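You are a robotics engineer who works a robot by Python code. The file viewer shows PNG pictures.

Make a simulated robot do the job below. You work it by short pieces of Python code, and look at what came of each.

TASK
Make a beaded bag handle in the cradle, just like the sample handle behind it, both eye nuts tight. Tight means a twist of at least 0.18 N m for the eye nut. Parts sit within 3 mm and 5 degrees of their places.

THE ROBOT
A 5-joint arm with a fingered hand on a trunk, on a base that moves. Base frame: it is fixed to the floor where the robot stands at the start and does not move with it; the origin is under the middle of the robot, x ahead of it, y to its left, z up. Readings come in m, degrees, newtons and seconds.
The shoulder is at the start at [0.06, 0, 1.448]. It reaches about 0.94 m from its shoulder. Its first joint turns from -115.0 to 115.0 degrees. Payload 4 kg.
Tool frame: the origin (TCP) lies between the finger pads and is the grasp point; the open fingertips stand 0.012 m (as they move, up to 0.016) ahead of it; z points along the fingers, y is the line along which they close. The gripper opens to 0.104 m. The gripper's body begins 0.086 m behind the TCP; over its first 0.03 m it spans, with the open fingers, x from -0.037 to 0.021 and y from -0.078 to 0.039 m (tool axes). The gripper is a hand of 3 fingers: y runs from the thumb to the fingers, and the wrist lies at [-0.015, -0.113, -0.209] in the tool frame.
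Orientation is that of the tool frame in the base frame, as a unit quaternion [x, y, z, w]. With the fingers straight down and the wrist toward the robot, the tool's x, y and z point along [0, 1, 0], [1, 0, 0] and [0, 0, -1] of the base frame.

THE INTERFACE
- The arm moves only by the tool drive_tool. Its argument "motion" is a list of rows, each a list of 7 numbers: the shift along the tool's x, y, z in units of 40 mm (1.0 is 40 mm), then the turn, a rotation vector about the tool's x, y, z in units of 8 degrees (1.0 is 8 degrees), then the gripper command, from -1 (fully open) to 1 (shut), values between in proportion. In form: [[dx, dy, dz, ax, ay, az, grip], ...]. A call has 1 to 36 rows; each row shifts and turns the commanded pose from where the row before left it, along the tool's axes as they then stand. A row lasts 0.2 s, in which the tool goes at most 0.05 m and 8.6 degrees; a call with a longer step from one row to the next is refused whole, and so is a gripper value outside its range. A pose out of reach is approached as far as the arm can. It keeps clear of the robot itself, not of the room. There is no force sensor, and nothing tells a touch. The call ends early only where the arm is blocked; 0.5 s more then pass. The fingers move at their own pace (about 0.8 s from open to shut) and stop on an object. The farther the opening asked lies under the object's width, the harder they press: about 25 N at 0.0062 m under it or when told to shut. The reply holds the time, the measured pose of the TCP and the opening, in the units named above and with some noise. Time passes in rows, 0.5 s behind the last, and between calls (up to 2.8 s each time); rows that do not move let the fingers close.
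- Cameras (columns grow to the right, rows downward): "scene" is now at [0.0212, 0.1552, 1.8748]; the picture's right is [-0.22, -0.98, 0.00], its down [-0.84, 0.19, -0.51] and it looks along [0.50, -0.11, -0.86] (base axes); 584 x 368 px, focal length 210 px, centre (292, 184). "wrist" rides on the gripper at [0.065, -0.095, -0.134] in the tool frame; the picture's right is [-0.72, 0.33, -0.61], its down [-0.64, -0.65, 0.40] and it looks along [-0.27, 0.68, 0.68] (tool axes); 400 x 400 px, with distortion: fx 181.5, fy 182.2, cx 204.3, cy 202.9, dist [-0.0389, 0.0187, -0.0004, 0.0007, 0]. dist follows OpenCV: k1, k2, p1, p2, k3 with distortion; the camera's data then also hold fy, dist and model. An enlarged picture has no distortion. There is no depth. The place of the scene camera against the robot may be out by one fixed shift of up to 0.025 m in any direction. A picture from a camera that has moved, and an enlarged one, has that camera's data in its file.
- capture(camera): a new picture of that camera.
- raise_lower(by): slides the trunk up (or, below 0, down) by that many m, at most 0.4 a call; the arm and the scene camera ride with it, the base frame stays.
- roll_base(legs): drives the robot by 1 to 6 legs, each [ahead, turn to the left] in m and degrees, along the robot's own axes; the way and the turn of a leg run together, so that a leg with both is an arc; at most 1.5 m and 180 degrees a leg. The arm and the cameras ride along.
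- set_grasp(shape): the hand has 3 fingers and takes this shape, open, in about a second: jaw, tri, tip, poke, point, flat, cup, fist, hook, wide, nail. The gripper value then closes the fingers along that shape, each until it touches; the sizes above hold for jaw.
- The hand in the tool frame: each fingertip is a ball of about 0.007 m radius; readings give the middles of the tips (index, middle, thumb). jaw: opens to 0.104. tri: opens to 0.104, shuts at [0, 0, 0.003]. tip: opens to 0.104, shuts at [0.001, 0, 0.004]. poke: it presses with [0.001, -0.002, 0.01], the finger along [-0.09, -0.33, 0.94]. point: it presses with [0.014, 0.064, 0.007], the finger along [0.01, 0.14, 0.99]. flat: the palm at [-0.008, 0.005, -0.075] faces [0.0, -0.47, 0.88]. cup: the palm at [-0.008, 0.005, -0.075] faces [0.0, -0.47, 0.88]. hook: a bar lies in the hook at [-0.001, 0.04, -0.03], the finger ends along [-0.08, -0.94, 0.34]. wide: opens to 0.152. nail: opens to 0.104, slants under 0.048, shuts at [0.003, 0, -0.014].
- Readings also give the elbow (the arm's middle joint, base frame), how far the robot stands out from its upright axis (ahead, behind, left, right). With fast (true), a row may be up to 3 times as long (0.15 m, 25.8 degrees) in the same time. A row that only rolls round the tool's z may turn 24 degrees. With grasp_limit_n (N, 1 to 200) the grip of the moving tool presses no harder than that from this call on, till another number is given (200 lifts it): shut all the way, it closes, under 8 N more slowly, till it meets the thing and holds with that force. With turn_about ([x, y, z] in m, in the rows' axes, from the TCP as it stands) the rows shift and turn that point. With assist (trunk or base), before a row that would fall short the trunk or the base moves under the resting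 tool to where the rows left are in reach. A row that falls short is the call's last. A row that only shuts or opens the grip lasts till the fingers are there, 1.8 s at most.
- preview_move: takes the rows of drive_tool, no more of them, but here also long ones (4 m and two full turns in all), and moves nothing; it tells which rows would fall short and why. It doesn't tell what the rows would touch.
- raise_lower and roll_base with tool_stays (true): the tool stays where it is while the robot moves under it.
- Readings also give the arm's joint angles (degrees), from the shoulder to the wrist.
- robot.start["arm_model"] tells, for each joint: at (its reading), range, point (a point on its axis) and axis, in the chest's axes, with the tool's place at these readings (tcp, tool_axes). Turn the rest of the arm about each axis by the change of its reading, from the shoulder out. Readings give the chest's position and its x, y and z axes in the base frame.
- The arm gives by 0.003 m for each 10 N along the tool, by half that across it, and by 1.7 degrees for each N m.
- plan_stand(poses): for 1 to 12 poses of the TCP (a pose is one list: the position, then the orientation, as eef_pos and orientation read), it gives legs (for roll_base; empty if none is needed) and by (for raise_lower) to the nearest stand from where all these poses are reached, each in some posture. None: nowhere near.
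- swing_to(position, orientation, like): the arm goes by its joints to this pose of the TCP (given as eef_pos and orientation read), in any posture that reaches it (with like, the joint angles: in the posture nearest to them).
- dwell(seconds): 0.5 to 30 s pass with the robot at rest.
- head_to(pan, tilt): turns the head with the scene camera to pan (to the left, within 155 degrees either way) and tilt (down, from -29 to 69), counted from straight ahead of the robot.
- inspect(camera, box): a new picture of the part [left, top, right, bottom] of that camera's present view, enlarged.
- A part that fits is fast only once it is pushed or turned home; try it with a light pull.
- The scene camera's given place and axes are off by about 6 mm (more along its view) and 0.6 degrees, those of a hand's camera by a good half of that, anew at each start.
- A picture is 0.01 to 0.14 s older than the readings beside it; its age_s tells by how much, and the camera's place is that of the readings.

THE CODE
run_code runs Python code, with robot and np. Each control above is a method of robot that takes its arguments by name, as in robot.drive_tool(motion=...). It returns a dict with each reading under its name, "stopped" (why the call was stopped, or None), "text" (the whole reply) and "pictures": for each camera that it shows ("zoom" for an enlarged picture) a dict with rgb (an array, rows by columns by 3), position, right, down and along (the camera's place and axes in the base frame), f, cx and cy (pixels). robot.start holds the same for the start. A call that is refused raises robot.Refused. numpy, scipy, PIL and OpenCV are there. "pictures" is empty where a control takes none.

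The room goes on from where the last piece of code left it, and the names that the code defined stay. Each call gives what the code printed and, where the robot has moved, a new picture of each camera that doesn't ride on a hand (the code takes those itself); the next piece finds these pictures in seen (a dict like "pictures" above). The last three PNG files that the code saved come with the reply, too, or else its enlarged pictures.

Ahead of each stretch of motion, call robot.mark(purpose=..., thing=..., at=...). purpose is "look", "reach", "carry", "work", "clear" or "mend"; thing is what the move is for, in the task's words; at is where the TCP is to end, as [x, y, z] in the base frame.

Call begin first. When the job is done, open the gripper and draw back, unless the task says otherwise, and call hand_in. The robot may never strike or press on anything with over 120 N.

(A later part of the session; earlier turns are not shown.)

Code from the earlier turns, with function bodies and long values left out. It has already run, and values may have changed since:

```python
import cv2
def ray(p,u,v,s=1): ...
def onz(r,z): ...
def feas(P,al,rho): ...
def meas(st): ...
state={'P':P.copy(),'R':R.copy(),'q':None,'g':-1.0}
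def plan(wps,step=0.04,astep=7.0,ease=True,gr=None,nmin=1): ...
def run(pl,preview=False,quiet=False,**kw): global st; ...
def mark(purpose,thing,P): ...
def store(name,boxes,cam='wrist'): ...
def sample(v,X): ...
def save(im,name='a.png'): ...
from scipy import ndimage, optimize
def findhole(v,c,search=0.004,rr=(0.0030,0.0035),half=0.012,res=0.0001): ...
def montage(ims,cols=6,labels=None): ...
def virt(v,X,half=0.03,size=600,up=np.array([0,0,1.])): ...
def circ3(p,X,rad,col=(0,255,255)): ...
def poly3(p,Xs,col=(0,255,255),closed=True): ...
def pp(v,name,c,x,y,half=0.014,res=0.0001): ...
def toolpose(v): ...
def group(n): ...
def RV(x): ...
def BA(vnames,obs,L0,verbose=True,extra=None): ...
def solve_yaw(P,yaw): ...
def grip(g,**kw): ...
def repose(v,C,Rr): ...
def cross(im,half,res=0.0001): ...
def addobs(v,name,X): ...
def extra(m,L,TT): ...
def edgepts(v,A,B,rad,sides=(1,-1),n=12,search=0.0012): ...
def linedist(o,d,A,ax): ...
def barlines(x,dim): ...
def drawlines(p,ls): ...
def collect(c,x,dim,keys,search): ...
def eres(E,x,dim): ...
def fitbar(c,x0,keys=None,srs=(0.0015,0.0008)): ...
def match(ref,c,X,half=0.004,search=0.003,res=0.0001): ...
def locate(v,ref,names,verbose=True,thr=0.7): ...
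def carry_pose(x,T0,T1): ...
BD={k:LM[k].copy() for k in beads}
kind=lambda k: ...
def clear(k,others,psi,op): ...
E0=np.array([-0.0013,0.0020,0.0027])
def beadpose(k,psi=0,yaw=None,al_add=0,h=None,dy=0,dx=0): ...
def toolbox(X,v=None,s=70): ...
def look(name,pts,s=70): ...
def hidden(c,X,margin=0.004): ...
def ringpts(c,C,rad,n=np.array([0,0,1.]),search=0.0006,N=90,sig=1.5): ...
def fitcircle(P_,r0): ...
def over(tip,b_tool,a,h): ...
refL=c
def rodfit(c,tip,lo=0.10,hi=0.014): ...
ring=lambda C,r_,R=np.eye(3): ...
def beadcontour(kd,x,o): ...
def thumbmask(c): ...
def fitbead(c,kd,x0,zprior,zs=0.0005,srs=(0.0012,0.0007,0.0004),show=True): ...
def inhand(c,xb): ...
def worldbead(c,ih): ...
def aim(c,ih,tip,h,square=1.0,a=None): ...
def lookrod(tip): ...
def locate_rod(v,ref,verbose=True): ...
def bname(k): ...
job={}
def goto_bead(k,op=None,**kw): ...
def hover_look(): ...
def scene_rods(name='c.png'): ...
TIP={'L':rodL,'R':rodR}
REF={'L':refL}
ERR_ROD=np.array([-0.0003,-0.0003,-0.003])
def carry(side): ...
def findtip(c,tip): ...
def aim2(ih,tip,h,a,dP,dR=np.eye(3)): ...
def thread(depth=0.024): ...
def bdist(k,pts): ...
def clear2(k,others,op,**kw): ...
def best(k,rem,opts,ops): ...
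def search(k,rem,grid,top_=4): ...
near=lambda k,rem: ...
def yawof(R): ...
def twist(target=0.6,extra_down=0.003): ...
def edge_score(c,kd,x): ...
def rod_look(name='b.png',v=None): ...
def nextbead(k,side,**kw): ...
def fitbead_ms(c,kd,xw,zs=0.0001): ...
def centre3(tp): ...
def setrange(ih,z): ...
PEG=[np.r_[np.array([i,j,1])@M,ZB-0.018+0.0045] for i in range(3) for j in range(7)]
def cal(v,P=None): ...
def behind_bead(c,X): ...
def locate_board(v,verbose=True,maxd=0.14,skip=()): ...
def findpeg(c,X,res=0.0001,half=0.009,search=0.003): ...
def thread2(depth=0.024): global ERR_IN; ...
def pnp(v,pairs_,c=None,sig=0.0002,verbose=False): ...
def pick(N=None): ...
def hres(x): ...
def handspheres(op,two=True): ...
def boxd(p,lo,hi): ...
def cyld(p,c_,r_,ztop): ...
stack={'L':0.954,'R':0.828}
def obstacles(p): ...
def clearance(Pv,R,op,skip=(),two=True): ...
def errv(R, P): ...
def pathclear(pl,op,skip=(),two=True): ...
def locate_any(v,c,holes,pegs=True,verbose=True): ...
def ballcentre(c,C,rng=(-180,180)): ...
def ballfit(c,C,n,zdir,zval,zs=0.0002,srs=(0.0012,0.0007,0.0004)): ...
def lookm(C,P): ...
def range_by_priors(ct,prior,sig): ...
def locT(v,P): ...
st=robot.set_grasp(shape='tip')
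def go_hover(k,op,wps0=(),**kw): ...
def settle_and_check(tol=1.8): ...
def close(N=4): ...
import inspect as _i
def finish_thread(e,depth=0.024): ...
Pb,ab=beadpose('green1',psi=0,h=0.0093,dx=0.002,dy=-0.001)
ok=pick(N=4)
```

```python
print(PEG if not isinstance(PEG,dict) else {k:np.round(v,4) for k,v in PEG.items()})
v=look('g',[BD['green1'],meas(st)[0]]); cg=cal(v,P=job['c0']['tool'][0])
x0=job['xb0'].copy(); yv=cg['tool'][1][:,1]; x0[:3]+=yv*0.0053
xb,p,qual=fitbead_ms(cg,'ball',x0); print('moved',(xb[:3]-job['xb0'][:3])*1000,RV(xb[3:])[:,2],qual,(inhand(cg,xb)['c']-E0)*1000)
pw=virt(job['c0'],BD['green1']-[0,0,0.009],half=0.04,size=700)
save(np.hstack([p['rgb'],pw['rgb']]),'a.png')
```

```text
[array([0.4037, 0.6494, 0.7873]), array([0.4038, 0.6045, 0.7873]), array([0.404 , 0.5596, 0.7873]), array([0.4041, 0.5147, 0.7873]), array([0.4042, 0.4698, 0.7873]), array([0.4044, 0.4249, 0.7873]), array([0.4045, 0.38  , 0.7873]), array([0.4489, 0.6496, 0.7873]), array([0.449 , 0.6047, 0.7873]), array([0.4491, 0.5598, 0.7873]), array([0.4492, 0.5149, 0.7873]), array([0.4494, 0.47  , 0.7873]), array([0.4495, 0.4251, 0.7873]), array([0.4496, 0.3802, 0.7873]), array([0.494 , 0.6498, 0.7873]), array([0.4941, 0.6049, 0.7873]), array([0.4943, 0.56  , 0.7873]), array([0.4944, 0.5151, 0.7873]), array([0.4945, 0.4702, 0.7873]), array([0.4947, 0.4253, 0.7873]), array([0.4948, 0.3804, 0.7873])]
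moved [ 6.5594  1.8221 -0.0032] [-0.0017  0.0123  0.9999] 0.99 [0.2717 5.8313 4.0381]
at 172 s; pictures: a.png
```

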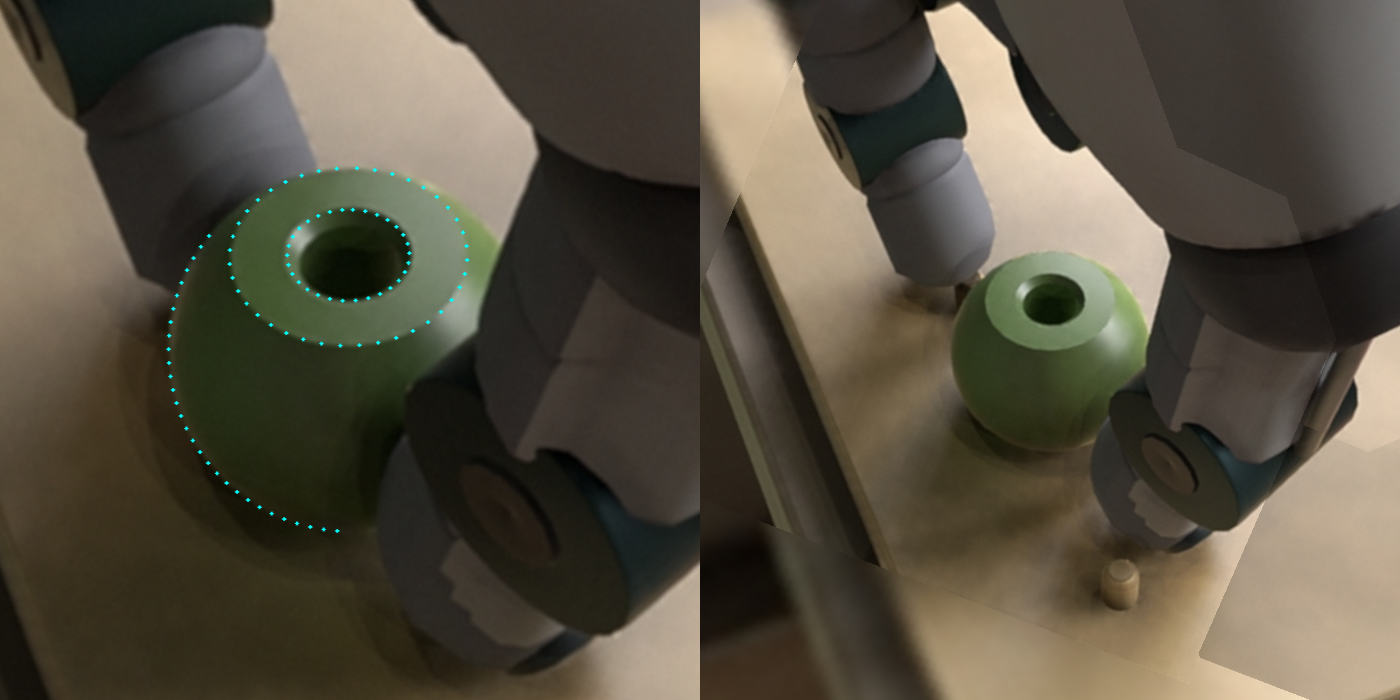

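```python
job['ih']=inhand(cg,xb); q=state['q'].copy()
mark('carry',bname('green1'),q[:3]+[0,0,0.016]); run([(q+[0.0007,0.0002,0.003,0,0],1.0),(q+[0.002,0.0005,0.007,0,0],1.0),(q+[0.004,0,0.016,0,0],1.0)])
print(st['fingertips'])
v=look('g',[meas(st)[0]]); cg=cal(v); xw=worldbead(cg,job['ih'])
best=None
for dy in [0,-0.002,-0.004,-0.006]:
    x0=xw.copy(); x0[:3]+=cg['tool'][1][:,1]*dy; r=fitbead_ms(cg,'ball',x0)
    if best is None or r[2]>best[2]: best=r
xb,p,qual=best; print(RV(xb[3:])[:,2],qual,(inhand(cg,xb)['c']-E0)*1000); save(p['rgb'],'a.png')
```

```text
t 173.2 rows 3 stopped None P [0.4344 0.6474 0.8156] err mm [ 0.5861 -0.4452 -0.9623] ang [-0.27  0.24  0.19] open 0.0202
[[-0.0009, 0.0203, 0.0041], [-0.0088, -0.0038, -0.0543], [0.0017, -0.0127, 0.003]]
[-0.0041  0.021   0.9998] 0.93 [-0.1091  5.9137  4.0722]
at 173 s; pictures: scene, a.png
```

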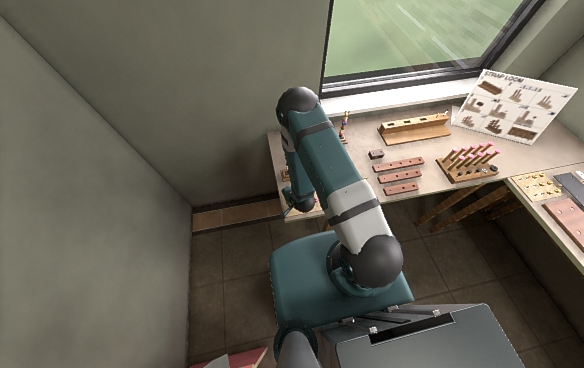

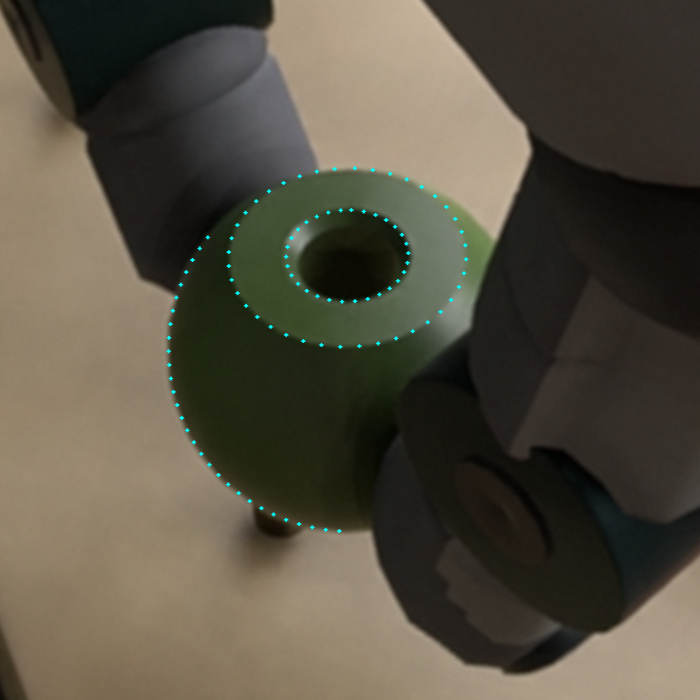

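```python
job['ih']=inhand(cg,xb)
def carry2(side):
    k=job['k']; tip=TIP[side]; ih=job['ih']; q=state['q'].copy(); job['side']=side
    n=ih['R'][:,2]; b=ih['c']-n*0.009
    a=optimize.fsolve(lambda a:(feas(tip,*a)@n)[:2],q[3:])
    if np.abs(a-q[3:]).max()>8: a=q[3:]+(a-q[3:])*8/np.abs(a-q[3:]).max()
    Ph=over(tip+[-0.002,-0.007,0],b,a,0.014)-ERR_ROD
    mix=lambda t:q[3:]*(1-t)+a*t
    wps=[[q[0]+(0.53-q[0])*0.1,q[1]+(Ph[1]-q[1])*0.08,0.85,*mix(0.1)],[q[0]+(0.53-q[0])*0.55,q[1]+(Ph[1]-q[1])*0.42,0.93,*mix(0.4)],[0.556,q[1]+(Ph[1]-q[1])*0.88-0.003,1.003,*mix(0.85)],[*Ph,*a]]
    pl=plan(wps,step=0.04)
    txt=run(pl,preview=True)
    if not txt.startswith('every'): print(txt); return
    print('clear',pathclear(pl,0.03,skip=[k],two=True) if 'pathclear' in globals() else '')
    mark('carry',bname(k),Ph); run(pl)
    return rod_look()
```

```text
at 173 s; pictures: none, as the robot has not moved
```

```python
c=carry2('R'); print(st['opening'])
```

```text
clear [(20.2, 'rodR', 'f'), (30.4, 'ccyl1', 'f'), (35.8, 'peg', 'f'), (38.6, 'board', 't'), (44.4, 'table', 't')]
t 175.7 rows 10 stopped None P [0.602  0.4873 0.9967] err mm [ 1.6491  1.4986 -2.2254] ang [0.03 0.18 0.01] open 0.0202
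tool vs cmd [ 1.4835  1.1739 -2.1834]
axis [ 0.007  -0.0015  1.    ] yaw -23.0 mouth - tip [-0.2747 -5.3775 14.7794] slip [ 0.0202  0.0954 -0.0048] 0.94 rod [0.33 2.43]
in tool [-1.3117  7.9173  6.779 ]
0.0202
at 176 s; pictures: scene, b.png
```

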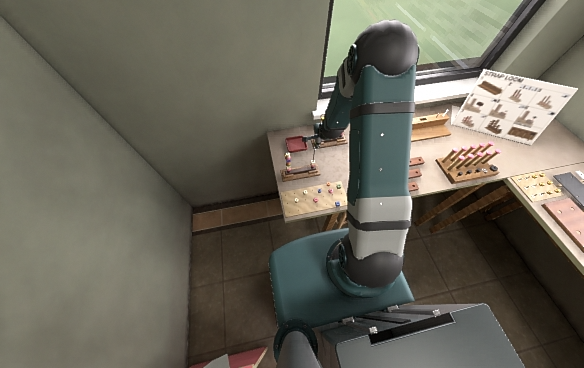

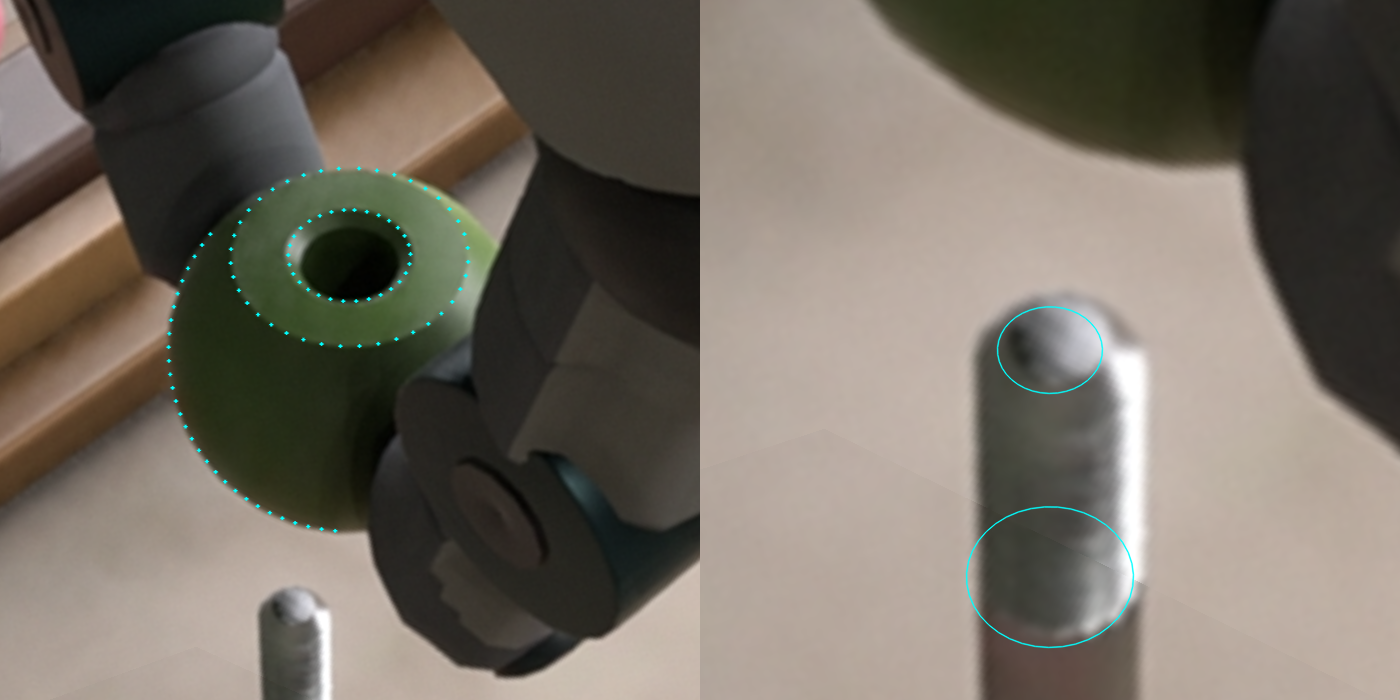

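```python
p2=virt(c,TIP['R'],half=0.01,size=700); t_=onz(ray(p2,361,340),0.9661); print((t_-TIP['R'])*1000); TIP['R']=np.array(t_)
ok=thread2(); print(ok)
```

```text
[ 0.0351 -0.4642  0.    ]
in 5mm: tool vs cmd [ 0.8175  0.8021 -1.7947] mouth - tip [ 0.4373  0.4234 -4.3505] slip [ 0.1565 -0.1439 -0.1014] turned 1.4 0.97 rod [0.14 2.46]
on: mouth - tip [  0.5274   0.6816 -23.6218]
True
at 178 s; pictures: scene, b.png
```

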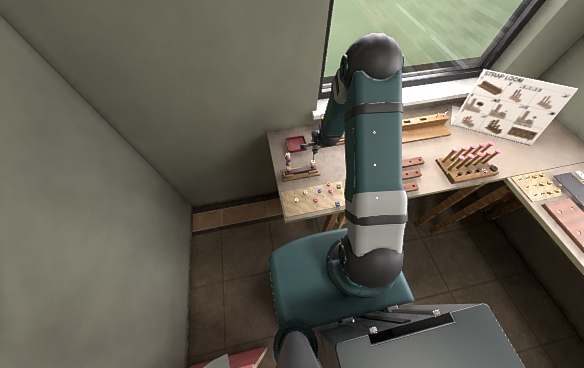

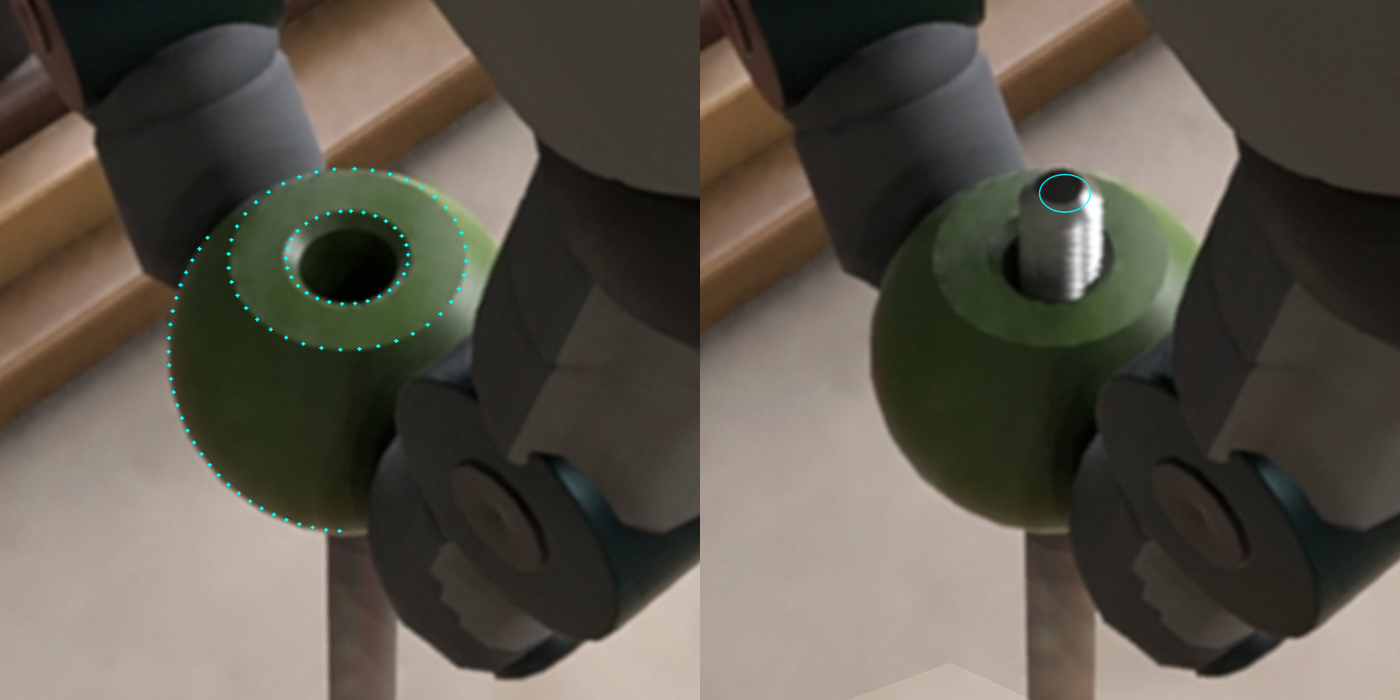

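```python
stack['R']=0.882
src=_i.getsource(goto_bead).replace("def goto_bead(k,op=None,**kw)","def goto_bead(k,op=None,rel=0.028,**kw)").replace("g=gcmd(max(op,0.028))","g=gcmd(max(op,rel))")
exec(src)
for psi in [-14,-7,0,7]:
    Pb,ab=beadpose('orF',psi=psi,h=0.0135,dx=0.002,dy=-0.0013); R_=feas(Pb,*ab)
    print(psi,np.round(ab,1),clearance(Pb,R_,0.024,['orF'],False)[:4])
```

```text
-14 [38.1 16.1] [(2.8, 'pink4', 't'), (6.4, 'board', 't'), (8.1, 'peg', 't'), (12.2, 'table', 't')]
-7 [37.3  8. ] [(1.5, 'pink4', 't'), (6.4, 'board', 't'), (6.9, 'peg', 't'), (12.2, 'table', 't')]
0 [37.  0.] [(0.5, 'pink4', 't'), (5.7, 'peg', 't'), (6.4, 'board', 't'), (12.2, 'table', 't')]
7 [37.3 -8. ] [(-0.2, 'pink4', 't'), (4.7, 'peg', 't'), (6.4, 'board', 't'), (12.2, 'table', 't')]
at 178 s; pictures: none, as the robot has not moved
```

```python
c=goto_bead('orF',0.022,rel=0.036,psi=-12,h=0.0135,dx=0.002,dy=-0.0013)
p=virt(c,BD['orF']-[0,0,0.009],half=0.04,size=700); poly3(p,ring(BD['orF'],0.008)); 
Y,rr,s,im=findhole(c,BD['orF'],search=0.003,rr=(0.0031,0.0036),half=0.009); print((Y-BD['orF'])*1000)
save(p['rgb'],'a.png')
```

```text
t 181.1 rows 8 stopped None P [0.5068 0.4321 0.8237] err mm [ 0.9409  1.3725 -2.934 ] ang [-0.01  0.09  0.28] open 0.0193
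['bcubeN', 'bcyl', 'cracked', 'creamball', 'pink4', 'peg', 'peg', 'peg', 'peg', 'peg']
pnp [0.1812 1.2997 0.0729] [ 0.0259 -0.0048  0.0083] res [0.13 0.23 0.27 1.33 0.31 0.12 0.21 0.4  2.6  2.04]
tool vs cmd [ 0.4935  1.8208 -2.4516] [[0.0011, 0.0182, 0.0042], [-0.0081, -0.004, -0.0468], [0.0008, -0.0192, 0.0037]]
[-0.0165  0.4768  0.    ]
at 181 s; pictures: scene, a.png
```

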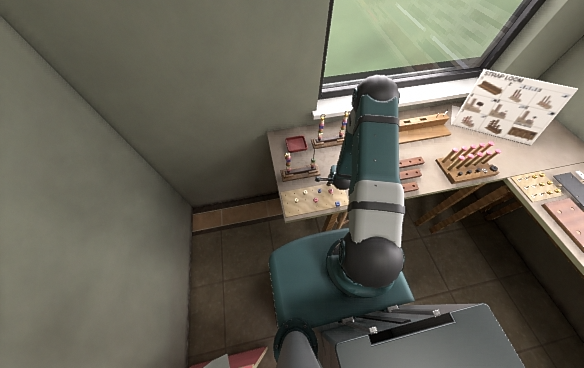

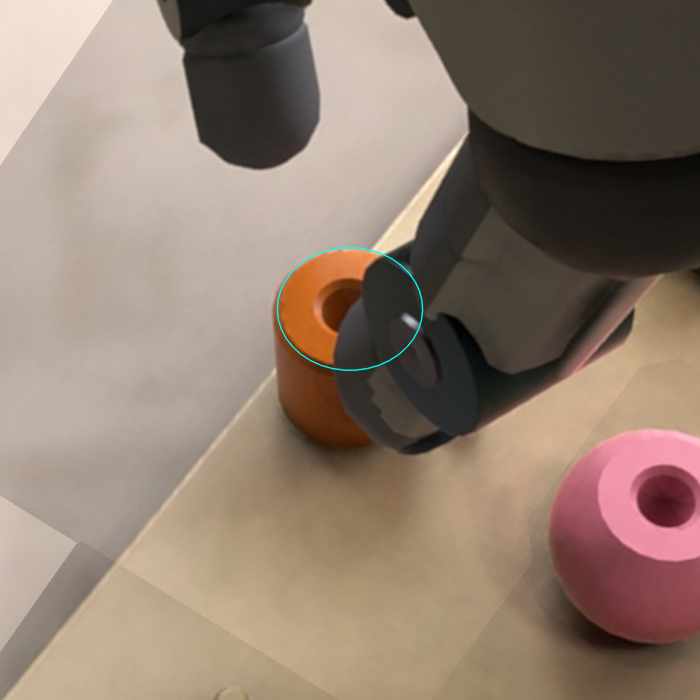

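```python
job['Pb']=job['Pb']+[0,0.0003,0]
ok=pick(N=5); print(ok)
```

```text
tool vs target [ 1.0013  0.7089 -0.8966] vs cmd [ 1.1374  1.7214 -3.0475] 4
before: moved [-0.057   0.2667 -0.0334] axis [ 0.0116 -0.0046  0.9999] yaw 0.3 0.94 true tool [-1.6776 -0.7622  6.9299]
held: moved [ 1.444  -0.8245  0.1826] axis [ 0.0379 -0.02    0.9991] yaw 0.3 true tool [-1.6672  0.899   6.7471] 0.93 open 0.0117 [[-0.0004, 0.0123, 0.0048], [-0.0095, -0.0032, -0.0509], [-0.0002, -0.0137, 0.003]]
True
at 183 s; pictures: scene, a.png
```

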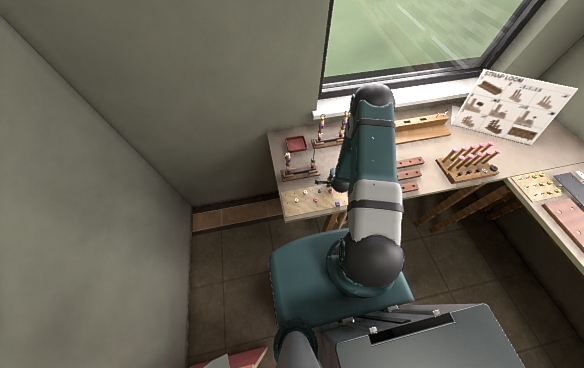

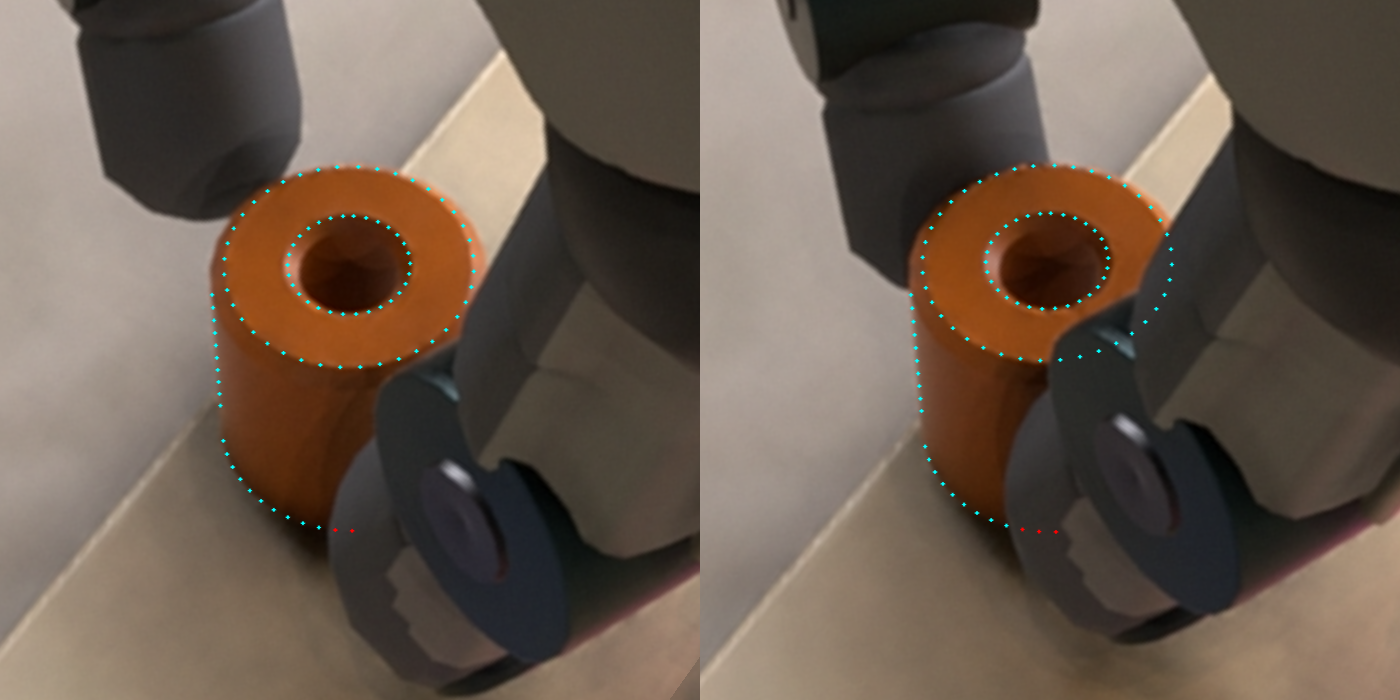

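```python
c=carry('R'); print(st['opening'])
```

```text
t 185.6 rows 9 stopped None P [0.6065 0.4856 0.9999] err mm [ 1.1955  0.3655 -1.8461] ang [0.12 0.59 0.13] open 0.0119
tool vs cmd [ 1.8004  1.3571 -1.9615]
axis [ 0.0097 -0.0018  1.    ] yaw 9.8 mouth - tip [ 0.1005 -5.4902 14.9657] slip [ 0.1651 -0.1906 -0.0454] 0.91 rod [-0.06  2.46]
in tool [-3.0982  3.1165  9.4812]
0.0119
at 186 s; pictures: scene, b.png
```

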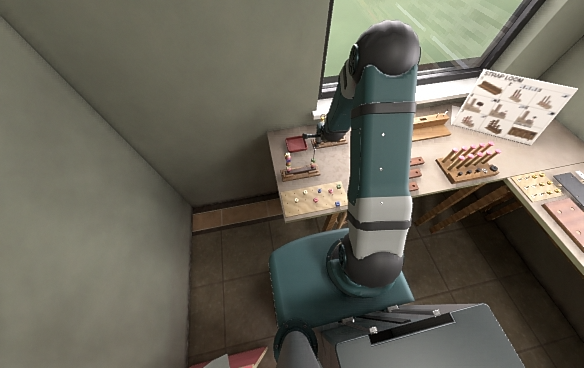

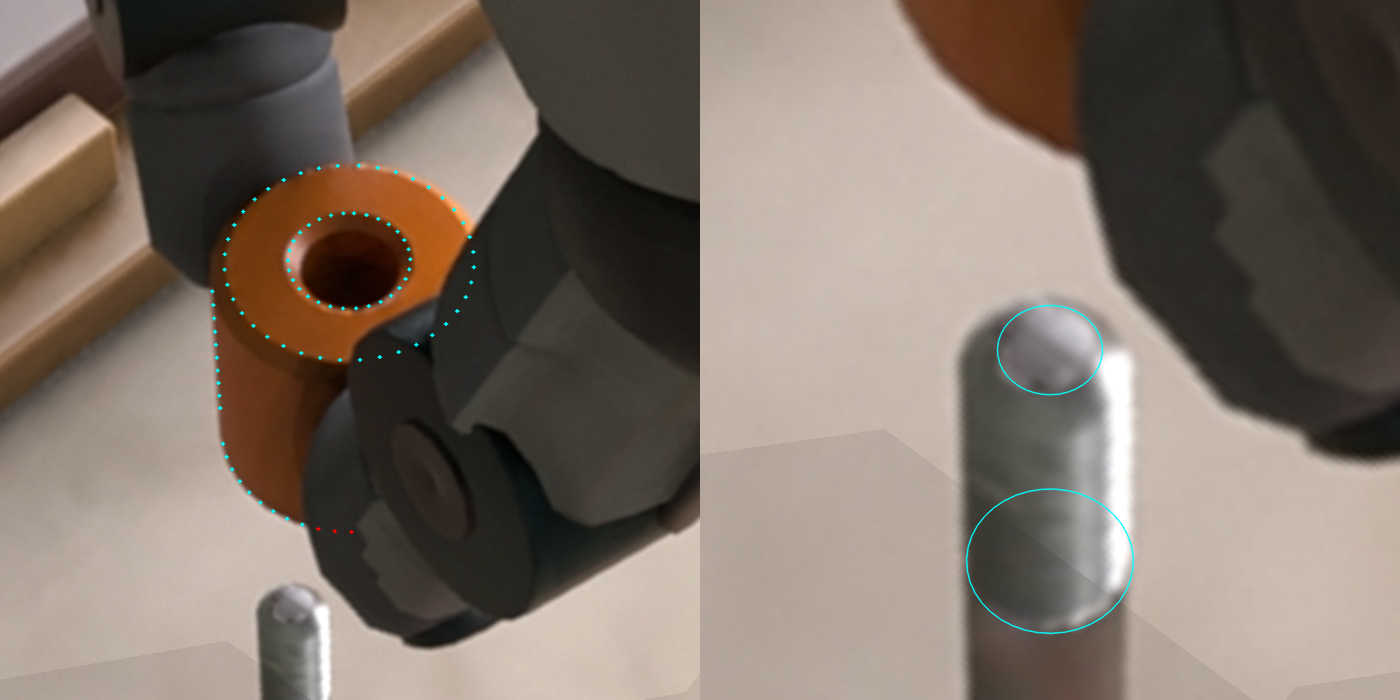

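```python
ok=thread2(); print(ok)
for op in [0.0245,0.027]:
    Pb,ab=beadpose('bcubeN',yaw=0.3,dx=0.002); R_=feas(Pb,*ab)
    print(op,np.round(ab,1),clearance(Pb,R_,op,['bcubeN'],False)[:4])
```

```text
in 5mm: tool vs cmd [ 2.1129  1.5679 -1.5094] mouth - tip [ 1.5376  0.4118 -4.3239] slip [ 0.1373 -0.4892 -0.3277] turned 3.7 0.94 rod [-0.35  2.45]
on: mouth - tip [  0.6577   0.885  -23.9976]
True
0.0245 [ 40.6 -28.3] [(5.3, 'peg', 'f'), (5.4, 'board', 'f'), (11.2, 'table', 't'), (27.8, 'pink4', 'f')]
0.027 [ 40.6 -28.3] [(5.4, 'board', 'f'), (6.1, 'peg', 'f'), (11.2, 'table', 't'), (26.6, 'pink4', 'f')]
at 188 s; pictures: scene, b.png
```

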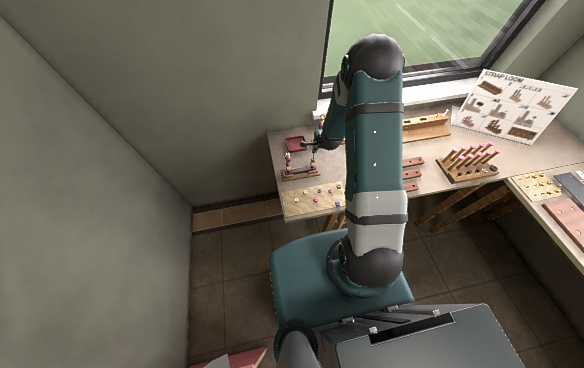

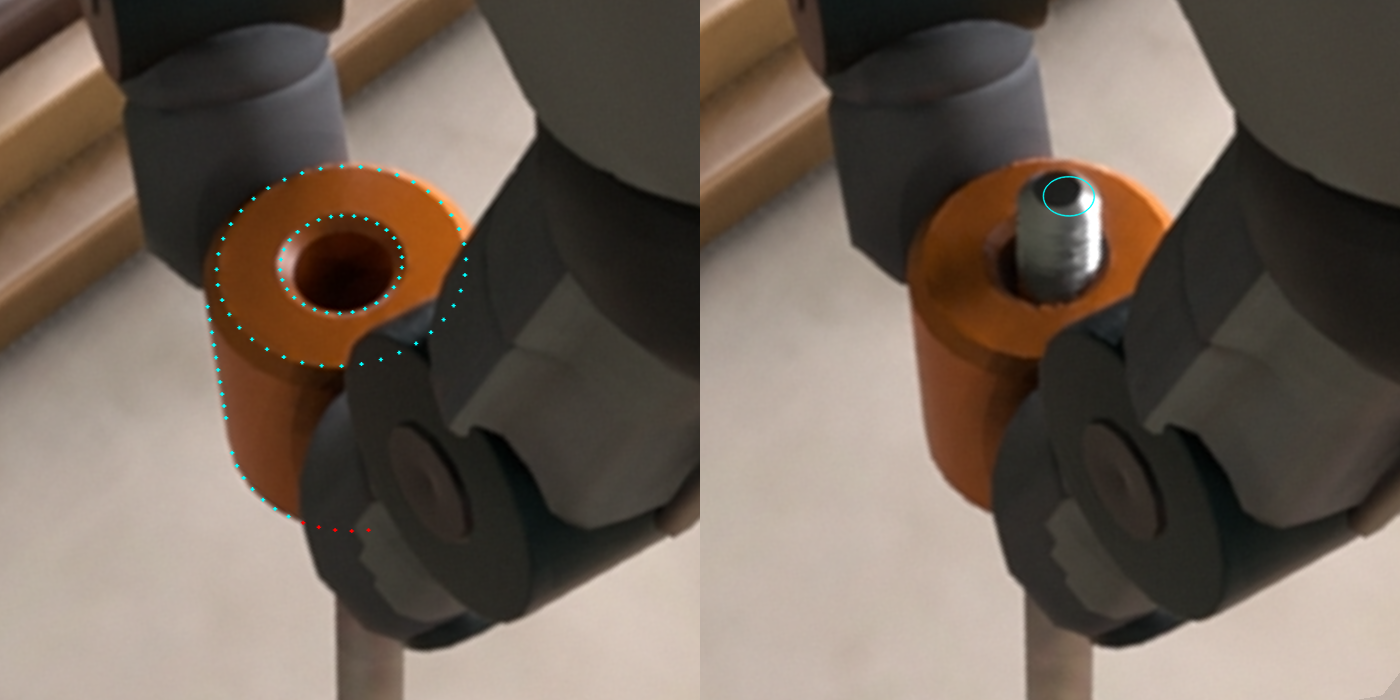

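```python
stack['R']=0.900
c=goto_bead('bcubeN',0.027,yaw=0.3,dx=0.002,h=0.0125)
k='bcubeN'; p=virt(c,BD[k]-[0,0,0.009],half=0.04,size=700); poly3(p,ring(BD[k],0.0035)); 
Y,rr,s,im=findhole(c,BD[k],search=0.003,rr=(0.0031,0.0036),half=0.009); print((Y-BD[k])*1000)
save(p['rgb'],'a.png')
```

```text
t 191.7 rows 10 stopped None P [0.3938 0.42   0.8218] err mm [ 1.8211 -0.3715 -3.0076] ang [-0.01  0.25 -0.06] open 0.028
['bcubeN', 'bcyl', 'cracked', 'pink4', 'peg', 'peg', 'peg', 'peg']
pnp [-0.4273  0.064  -0.7994] [0.0063 0.02   0.0044] res [0.29 0.06 0.24 0.11 1.5  1.38 0.18 0.34]
tool vs cmd [ 0.2081 -0.3223 -3.4301] [[-0.0004, 0.0215, 0.0043], [-0.0081, -0.0043, -0.0482], [0.0006, -0.022, 0.0027]]
[-0.0796  0.372   0.    ]
at 192 s; pictures: scene, a.png
```

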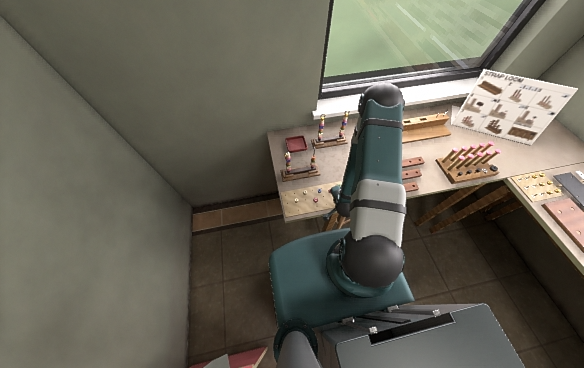

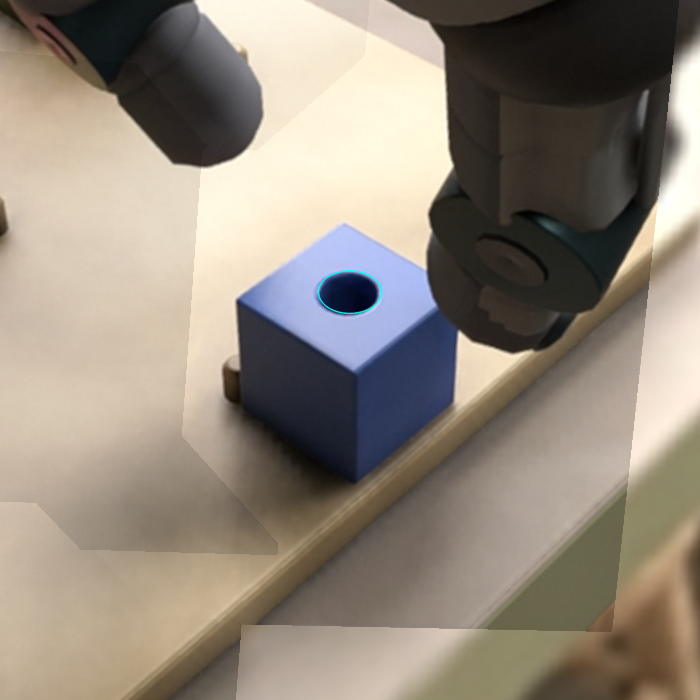

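```python
Pb,ab=beadpose('bcubeN',yaw=0.3,dx=0.002,h=0.0125,dy=0.0008); job.update(Pb=Pb+[0,0.0003,0],ab=ab)
ok=pick(N=5); print(ok)
```

```text
tool vs target [0.024  0.439  0.0656] vs cmd [-0.0111  0.1656 -2.6725] 7
before: moved [-0.2739  0.6288  0.0603] axis [ 0.0125 -0.0156  0.9998] yaw 0.1 0.89 true tool [0.9316 0.2448 6.8555]
held: moved [-1.8896 -0.2455  0.0939] axis [ 0.0251 -0.0074  0.9997] yaw 0.1 true tool [ 0.7015 -1.6507  6.8439] 0.86 open 0.0157 [[0.0015, 0.0107, 0.0038], [-0.0072, -0.0036, -0.0502], [-0.0003, -0.0169, 0.003]]
True
at 194 s; pictures: scene, a.png
```

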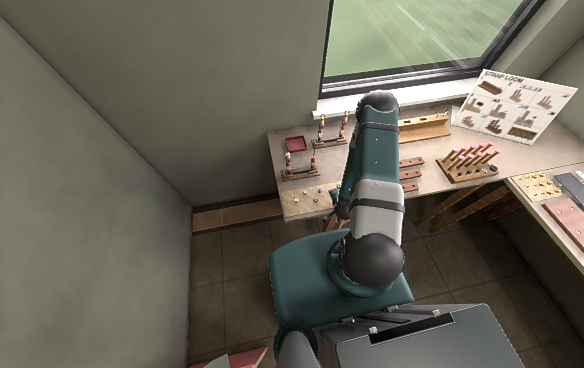

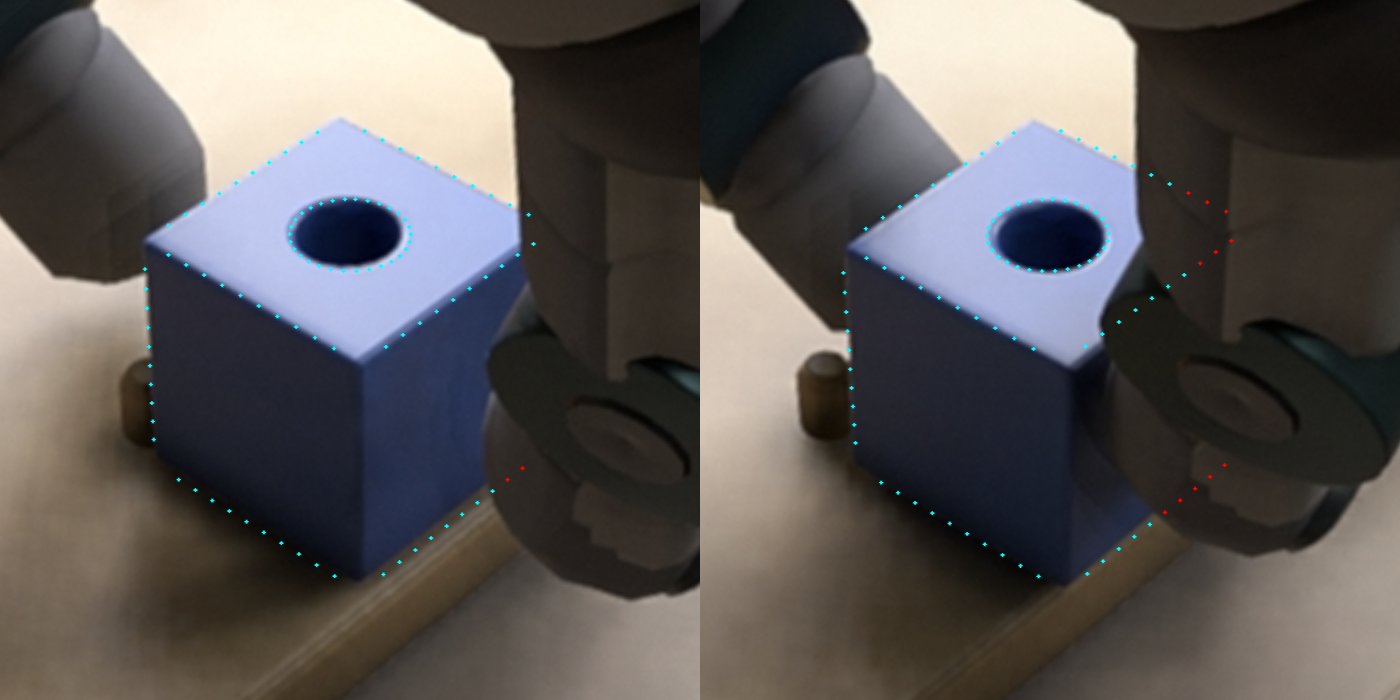

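```python
x0=worldbead(job['cg'],job['ih']); best=None
for dyaw in [0,3,6]:
    x1=x0.copy(); x1[5]+=np.radians(dyaw); r=fitbead(job['cg'],'cube',x1,x1[2],zs=0.0002)
    print(dyaw,np.degrees(r[0][3:]).round(1),round(r[2],2))
    if best is None or r[2]>best[2]: best=r
job['ih']=inhand(job['cg'],best[0])
c=carry('R'); print(st['opening'])
```

```text
0 [ 0.7 -0.3  1.3] 0.98
3 [0.5 1.3 0. ] 0.88
6 [ 0.7 -0.2  1.4] 0.95
t 196.7 rows 11 stopped None P [0.6071 0.4862 0.9975] err mm [ 0.9963 -0.0621 -3.9211] ang [0.03 0.16 0.09] open 0.0149
tool vs cmd [ 0.4479  0.5499 -3.4649]
axis [0.107  0.0379 0.9935] yaw 15.3 mouth - tip [-2.2538 -6.5362 13.503 ] slip [-0.018  -0.0639 -0.0791] 0.83 rod [-0.83  2.43]
in tool [-0.8141  0.8519 10.1707]
0.0149
at 197 s; pictures: scene, b.png
```

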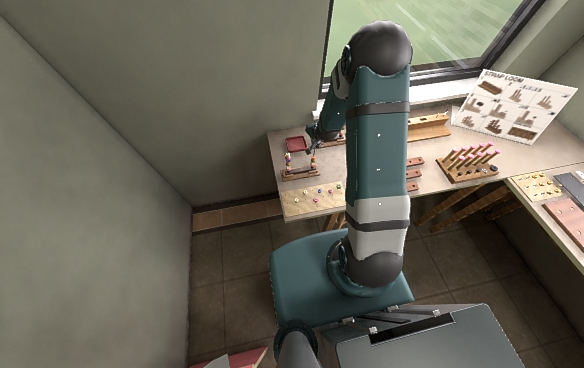

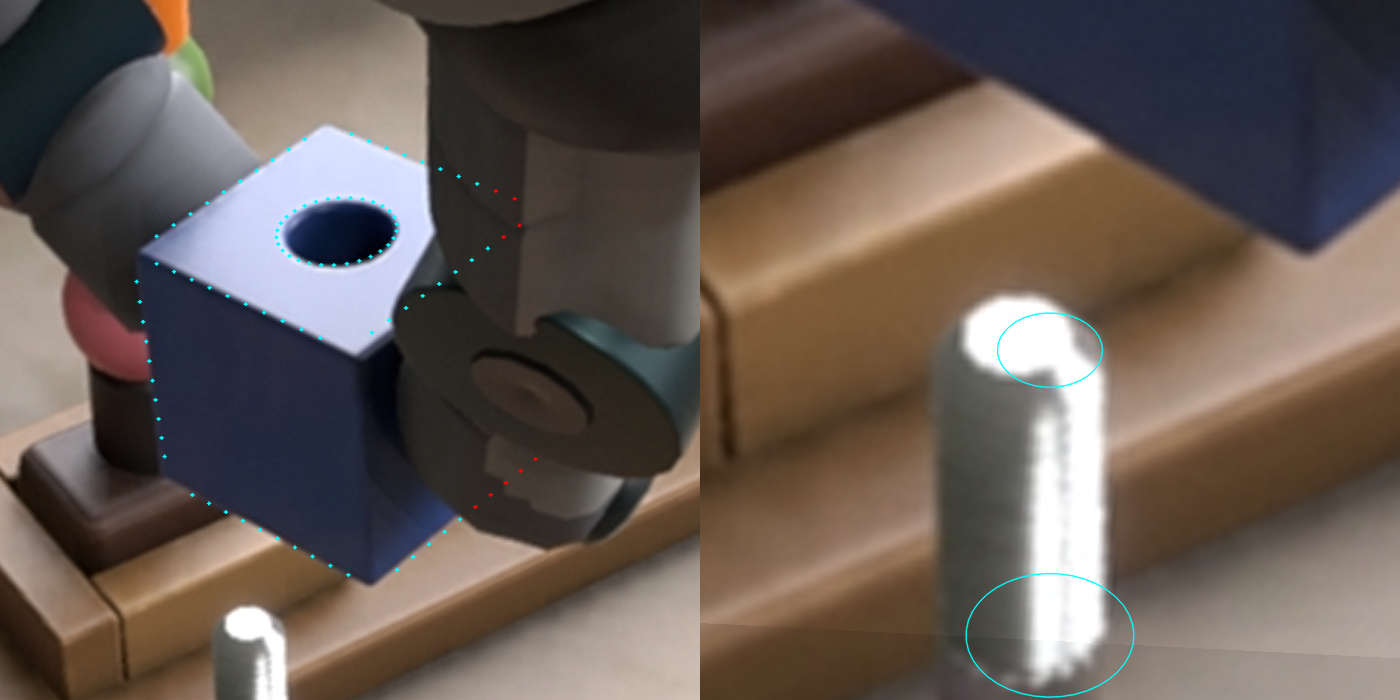

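```python
xb,p,qual=fitbead(c,'cube',job['xb'],job['xb'][2],zs=0.0002); print(np.round(RV(xb[3:])[:,2],3),qual,(xb[:3]-job['xb'][:3])*1000)
if qual>job['qual']: job['ih']=inhand(c,xb)
p2=virt(c,TIP['R'],half=0.01,size=700); t_=onz(ray(p2,316,334),0.9661); print((t_-TIP['R'])*1000); TIP0=TIP['R'].copy(); TIP['R']=np.array(t_)
ok=thread2(); print(ok)
```

```text
[0.103 0.036 0.994] 0.8666666666666667 [ 0.3939 -0.1978 -0.3429]
[1.0284 0.5061 0.    ]
in 5mm: tool vs cmd [ 1.1267  0.5022 -4.3867] mouth - tip [ 1.812  -0.172  -6.9216] slip [ 0.7238 -0.5068 -0.4811] turned 2.2 0.93 rod [0.31 2.43]
STOP: check
False
at 198 s; pictures: scene, b.png
```

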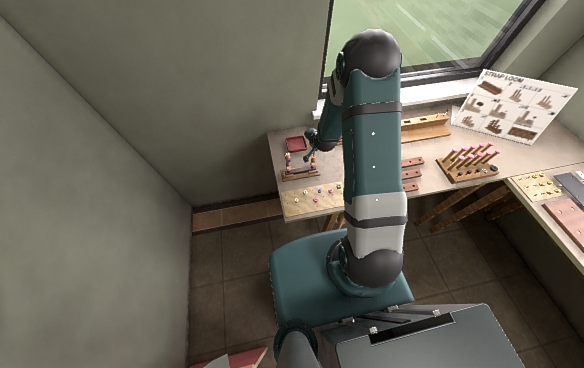

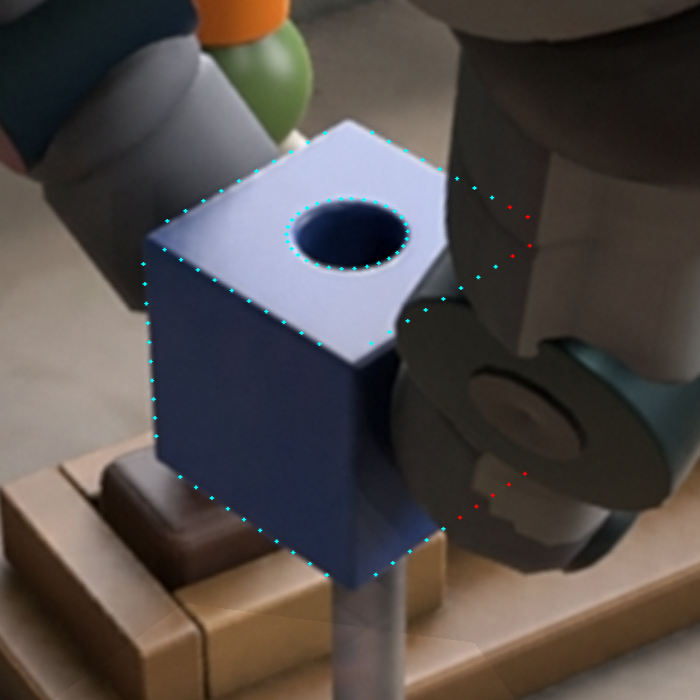

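```python
finish_thread([1.1,0.3],depth=0.022)
c=job['c']; xw=worldbead(c,job['ih']); xb,p,qual=fitbead(c,'cube',xw,xw[2],zs=0.0003); print(np.round(RV(xb[3:])[:,2],3),yawof(RV(xb[3:])),qual,(xb[:3]-xw[:3])*1000)
ih2=inhand(c,xb); job['ih']=dict(c=job['ih']['c'],R=ih2['R']); save(p['rgb'],'c.png')
twist()
```

```text
on: mouth - tip [  0.2495   0.4284 -23.091 ] rod [0.81 2.59]
[-0.025  0.018  1.   ] 14.481277356936818 0.9318181818181818 [ 0.8192 -0.8469 -0.4174]
twist by -13.9
cube yaw 0.8 axis [-0.0018  0.0043  1.    ] centre - tip [  1.2047   0.4098 -16.7333] 0.98 rod [0.13 2.57]
at 200 s; pictures: scene, b.png, c.png, a.png
```

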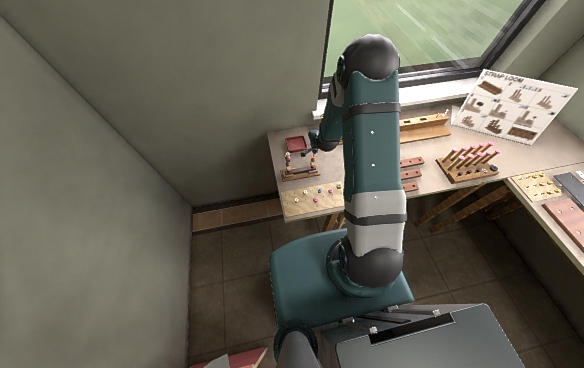

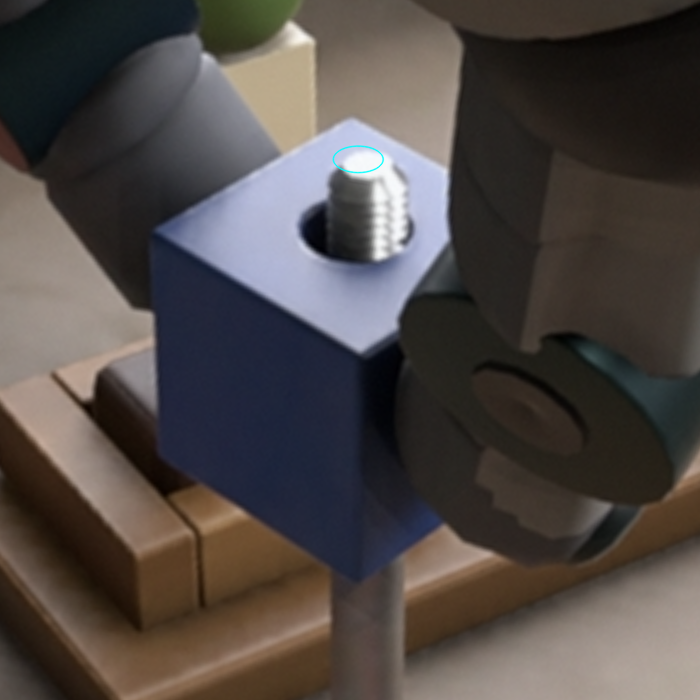

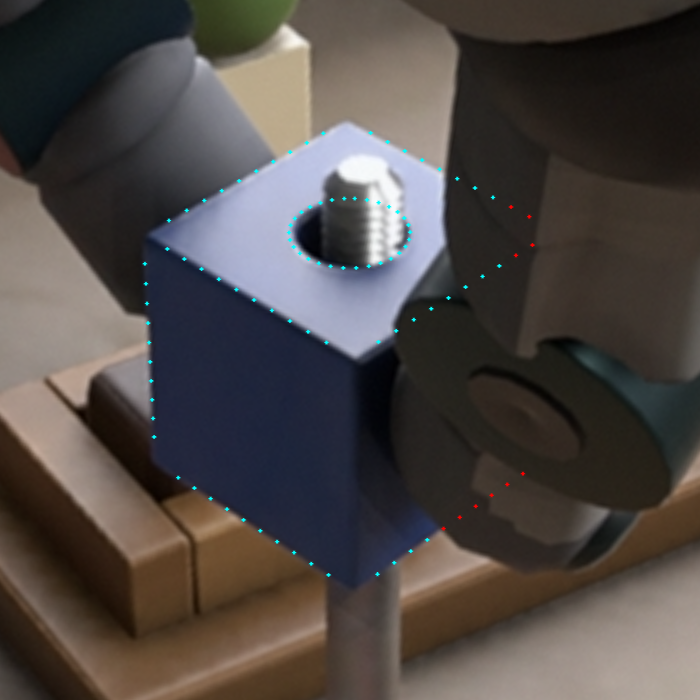

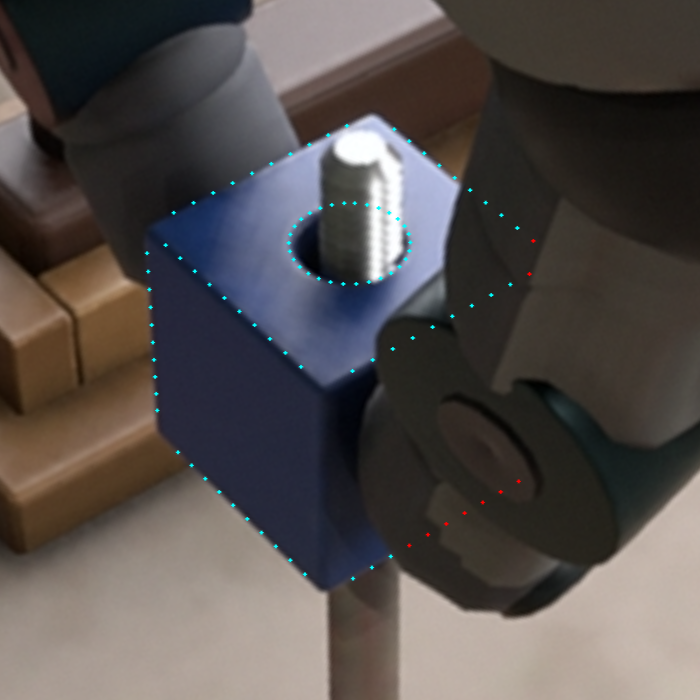

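```python
for psi in [-20,-15,-10,-5,0]:
    Pb,ab=beadpose('pink4',psi=psi,h=0.0095,dx=0.002,dy=-0.001); R_=feas(Pb,*ab)
    print(psi,np.round(ab,1),clearance(Pb,R_,0.029,['pink4'],False)[:3],clearance(Pb,R_,0.02,['pink4'],False)[:3])
```

```text
-20 [39.3 23.1] [(2.4, 'board', 't'), (5.7, 'peg', 'f'), (8.2, 'table', 't')] [(2.4, 'board', 't'), (7.2, 'peg', 'f'), (8.2, 'table', 't')]
-15 [38.3 17.2] [(2.4, 'board', 't'), (4.0, 'peg', 'f'), (8.2, 'table', 't')] [(2.4, 'board', 't'), (6.1, 'peg', 'f'), (8.2, 'table', 't')]
-10 [37.5 11.4] [(2.4, 'board', 't'), (2.6, 'peg', 'f'), (8.2, 'table', 't')] [(2.4, 'board', 't'), (5.1, 'peg', 'f'), (8.2, 'table', 't')]
-5 [37.1  5.7] [(1.3, 'peg', 'f'), (2.4, 'board', 't'), (8.2, 'table', 't')] [(2.4, 'board', 't'), (3.9, 'peg', 't'), (8.2, 'table', 't')]
0 [37. -0.] [(0.4, 'peg', 'f'), (2.4, 'board', 't'), (8.2, 'table', 't')] [(2.4, 'board', 't'), (2.6, 'peg', 't'), (8.2, 'table', 't')]
at 200 s; pictures: none, as the robot has not moved
```

```python
stack['R']=0.918; TIP['R']=np.array([0.6099,0.4895,0.9661])
c=goto_bead('pink4',0.029,psi=-13,h=0.0095,dx=0.002,dy=-0.001)
k='pink4'; p=virt(c,BD[k]-[0,0,0.009],half=0.04,size=700); poly3(p,ring(BD[k],0.0035)); 
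Y,rr,s,im=findhole(c,BD[k],search=0.003,rr=(0.0031,0.0036),half=0.009); print((Y-BD[k])*1000)
save(np.hstack([p['rgb'],cv2.resize(c['base']['rgb'],(700,700))]),'a.png')
```

```text
t 203.5 rows 9 stopped None P [0.4672 0.4305 0.8195] err mm [ 1.5408 -0.7927 -3.138 ] ang [-0.06  0.04  0.05] open 0.0301
['bcyl', 'cracked', 'creamball', 'gcube', 'pink4', 'peg', 'peg', 'peg', 'peg', 'peg', 'peg']
pnp [0.5027 0.5367 0.0454] [ 0.0176 -0.0202 -0.0181] res [0.18 0.26 1.43 4.86 0.1  0.1  0.28 0.53 0.29 0.51 1.68]
tool vs cmd [ 1.172   0.22   -2.3582] [[-0.0003, 0.0225, 0.0042], [-0.0084, -0.0042, -0.0467], [-0.0007, -0.0233, 0.0033]]
[ 0.0489 -0.1011  0.    ]
at 204 s; pictures: scene, a.png
```

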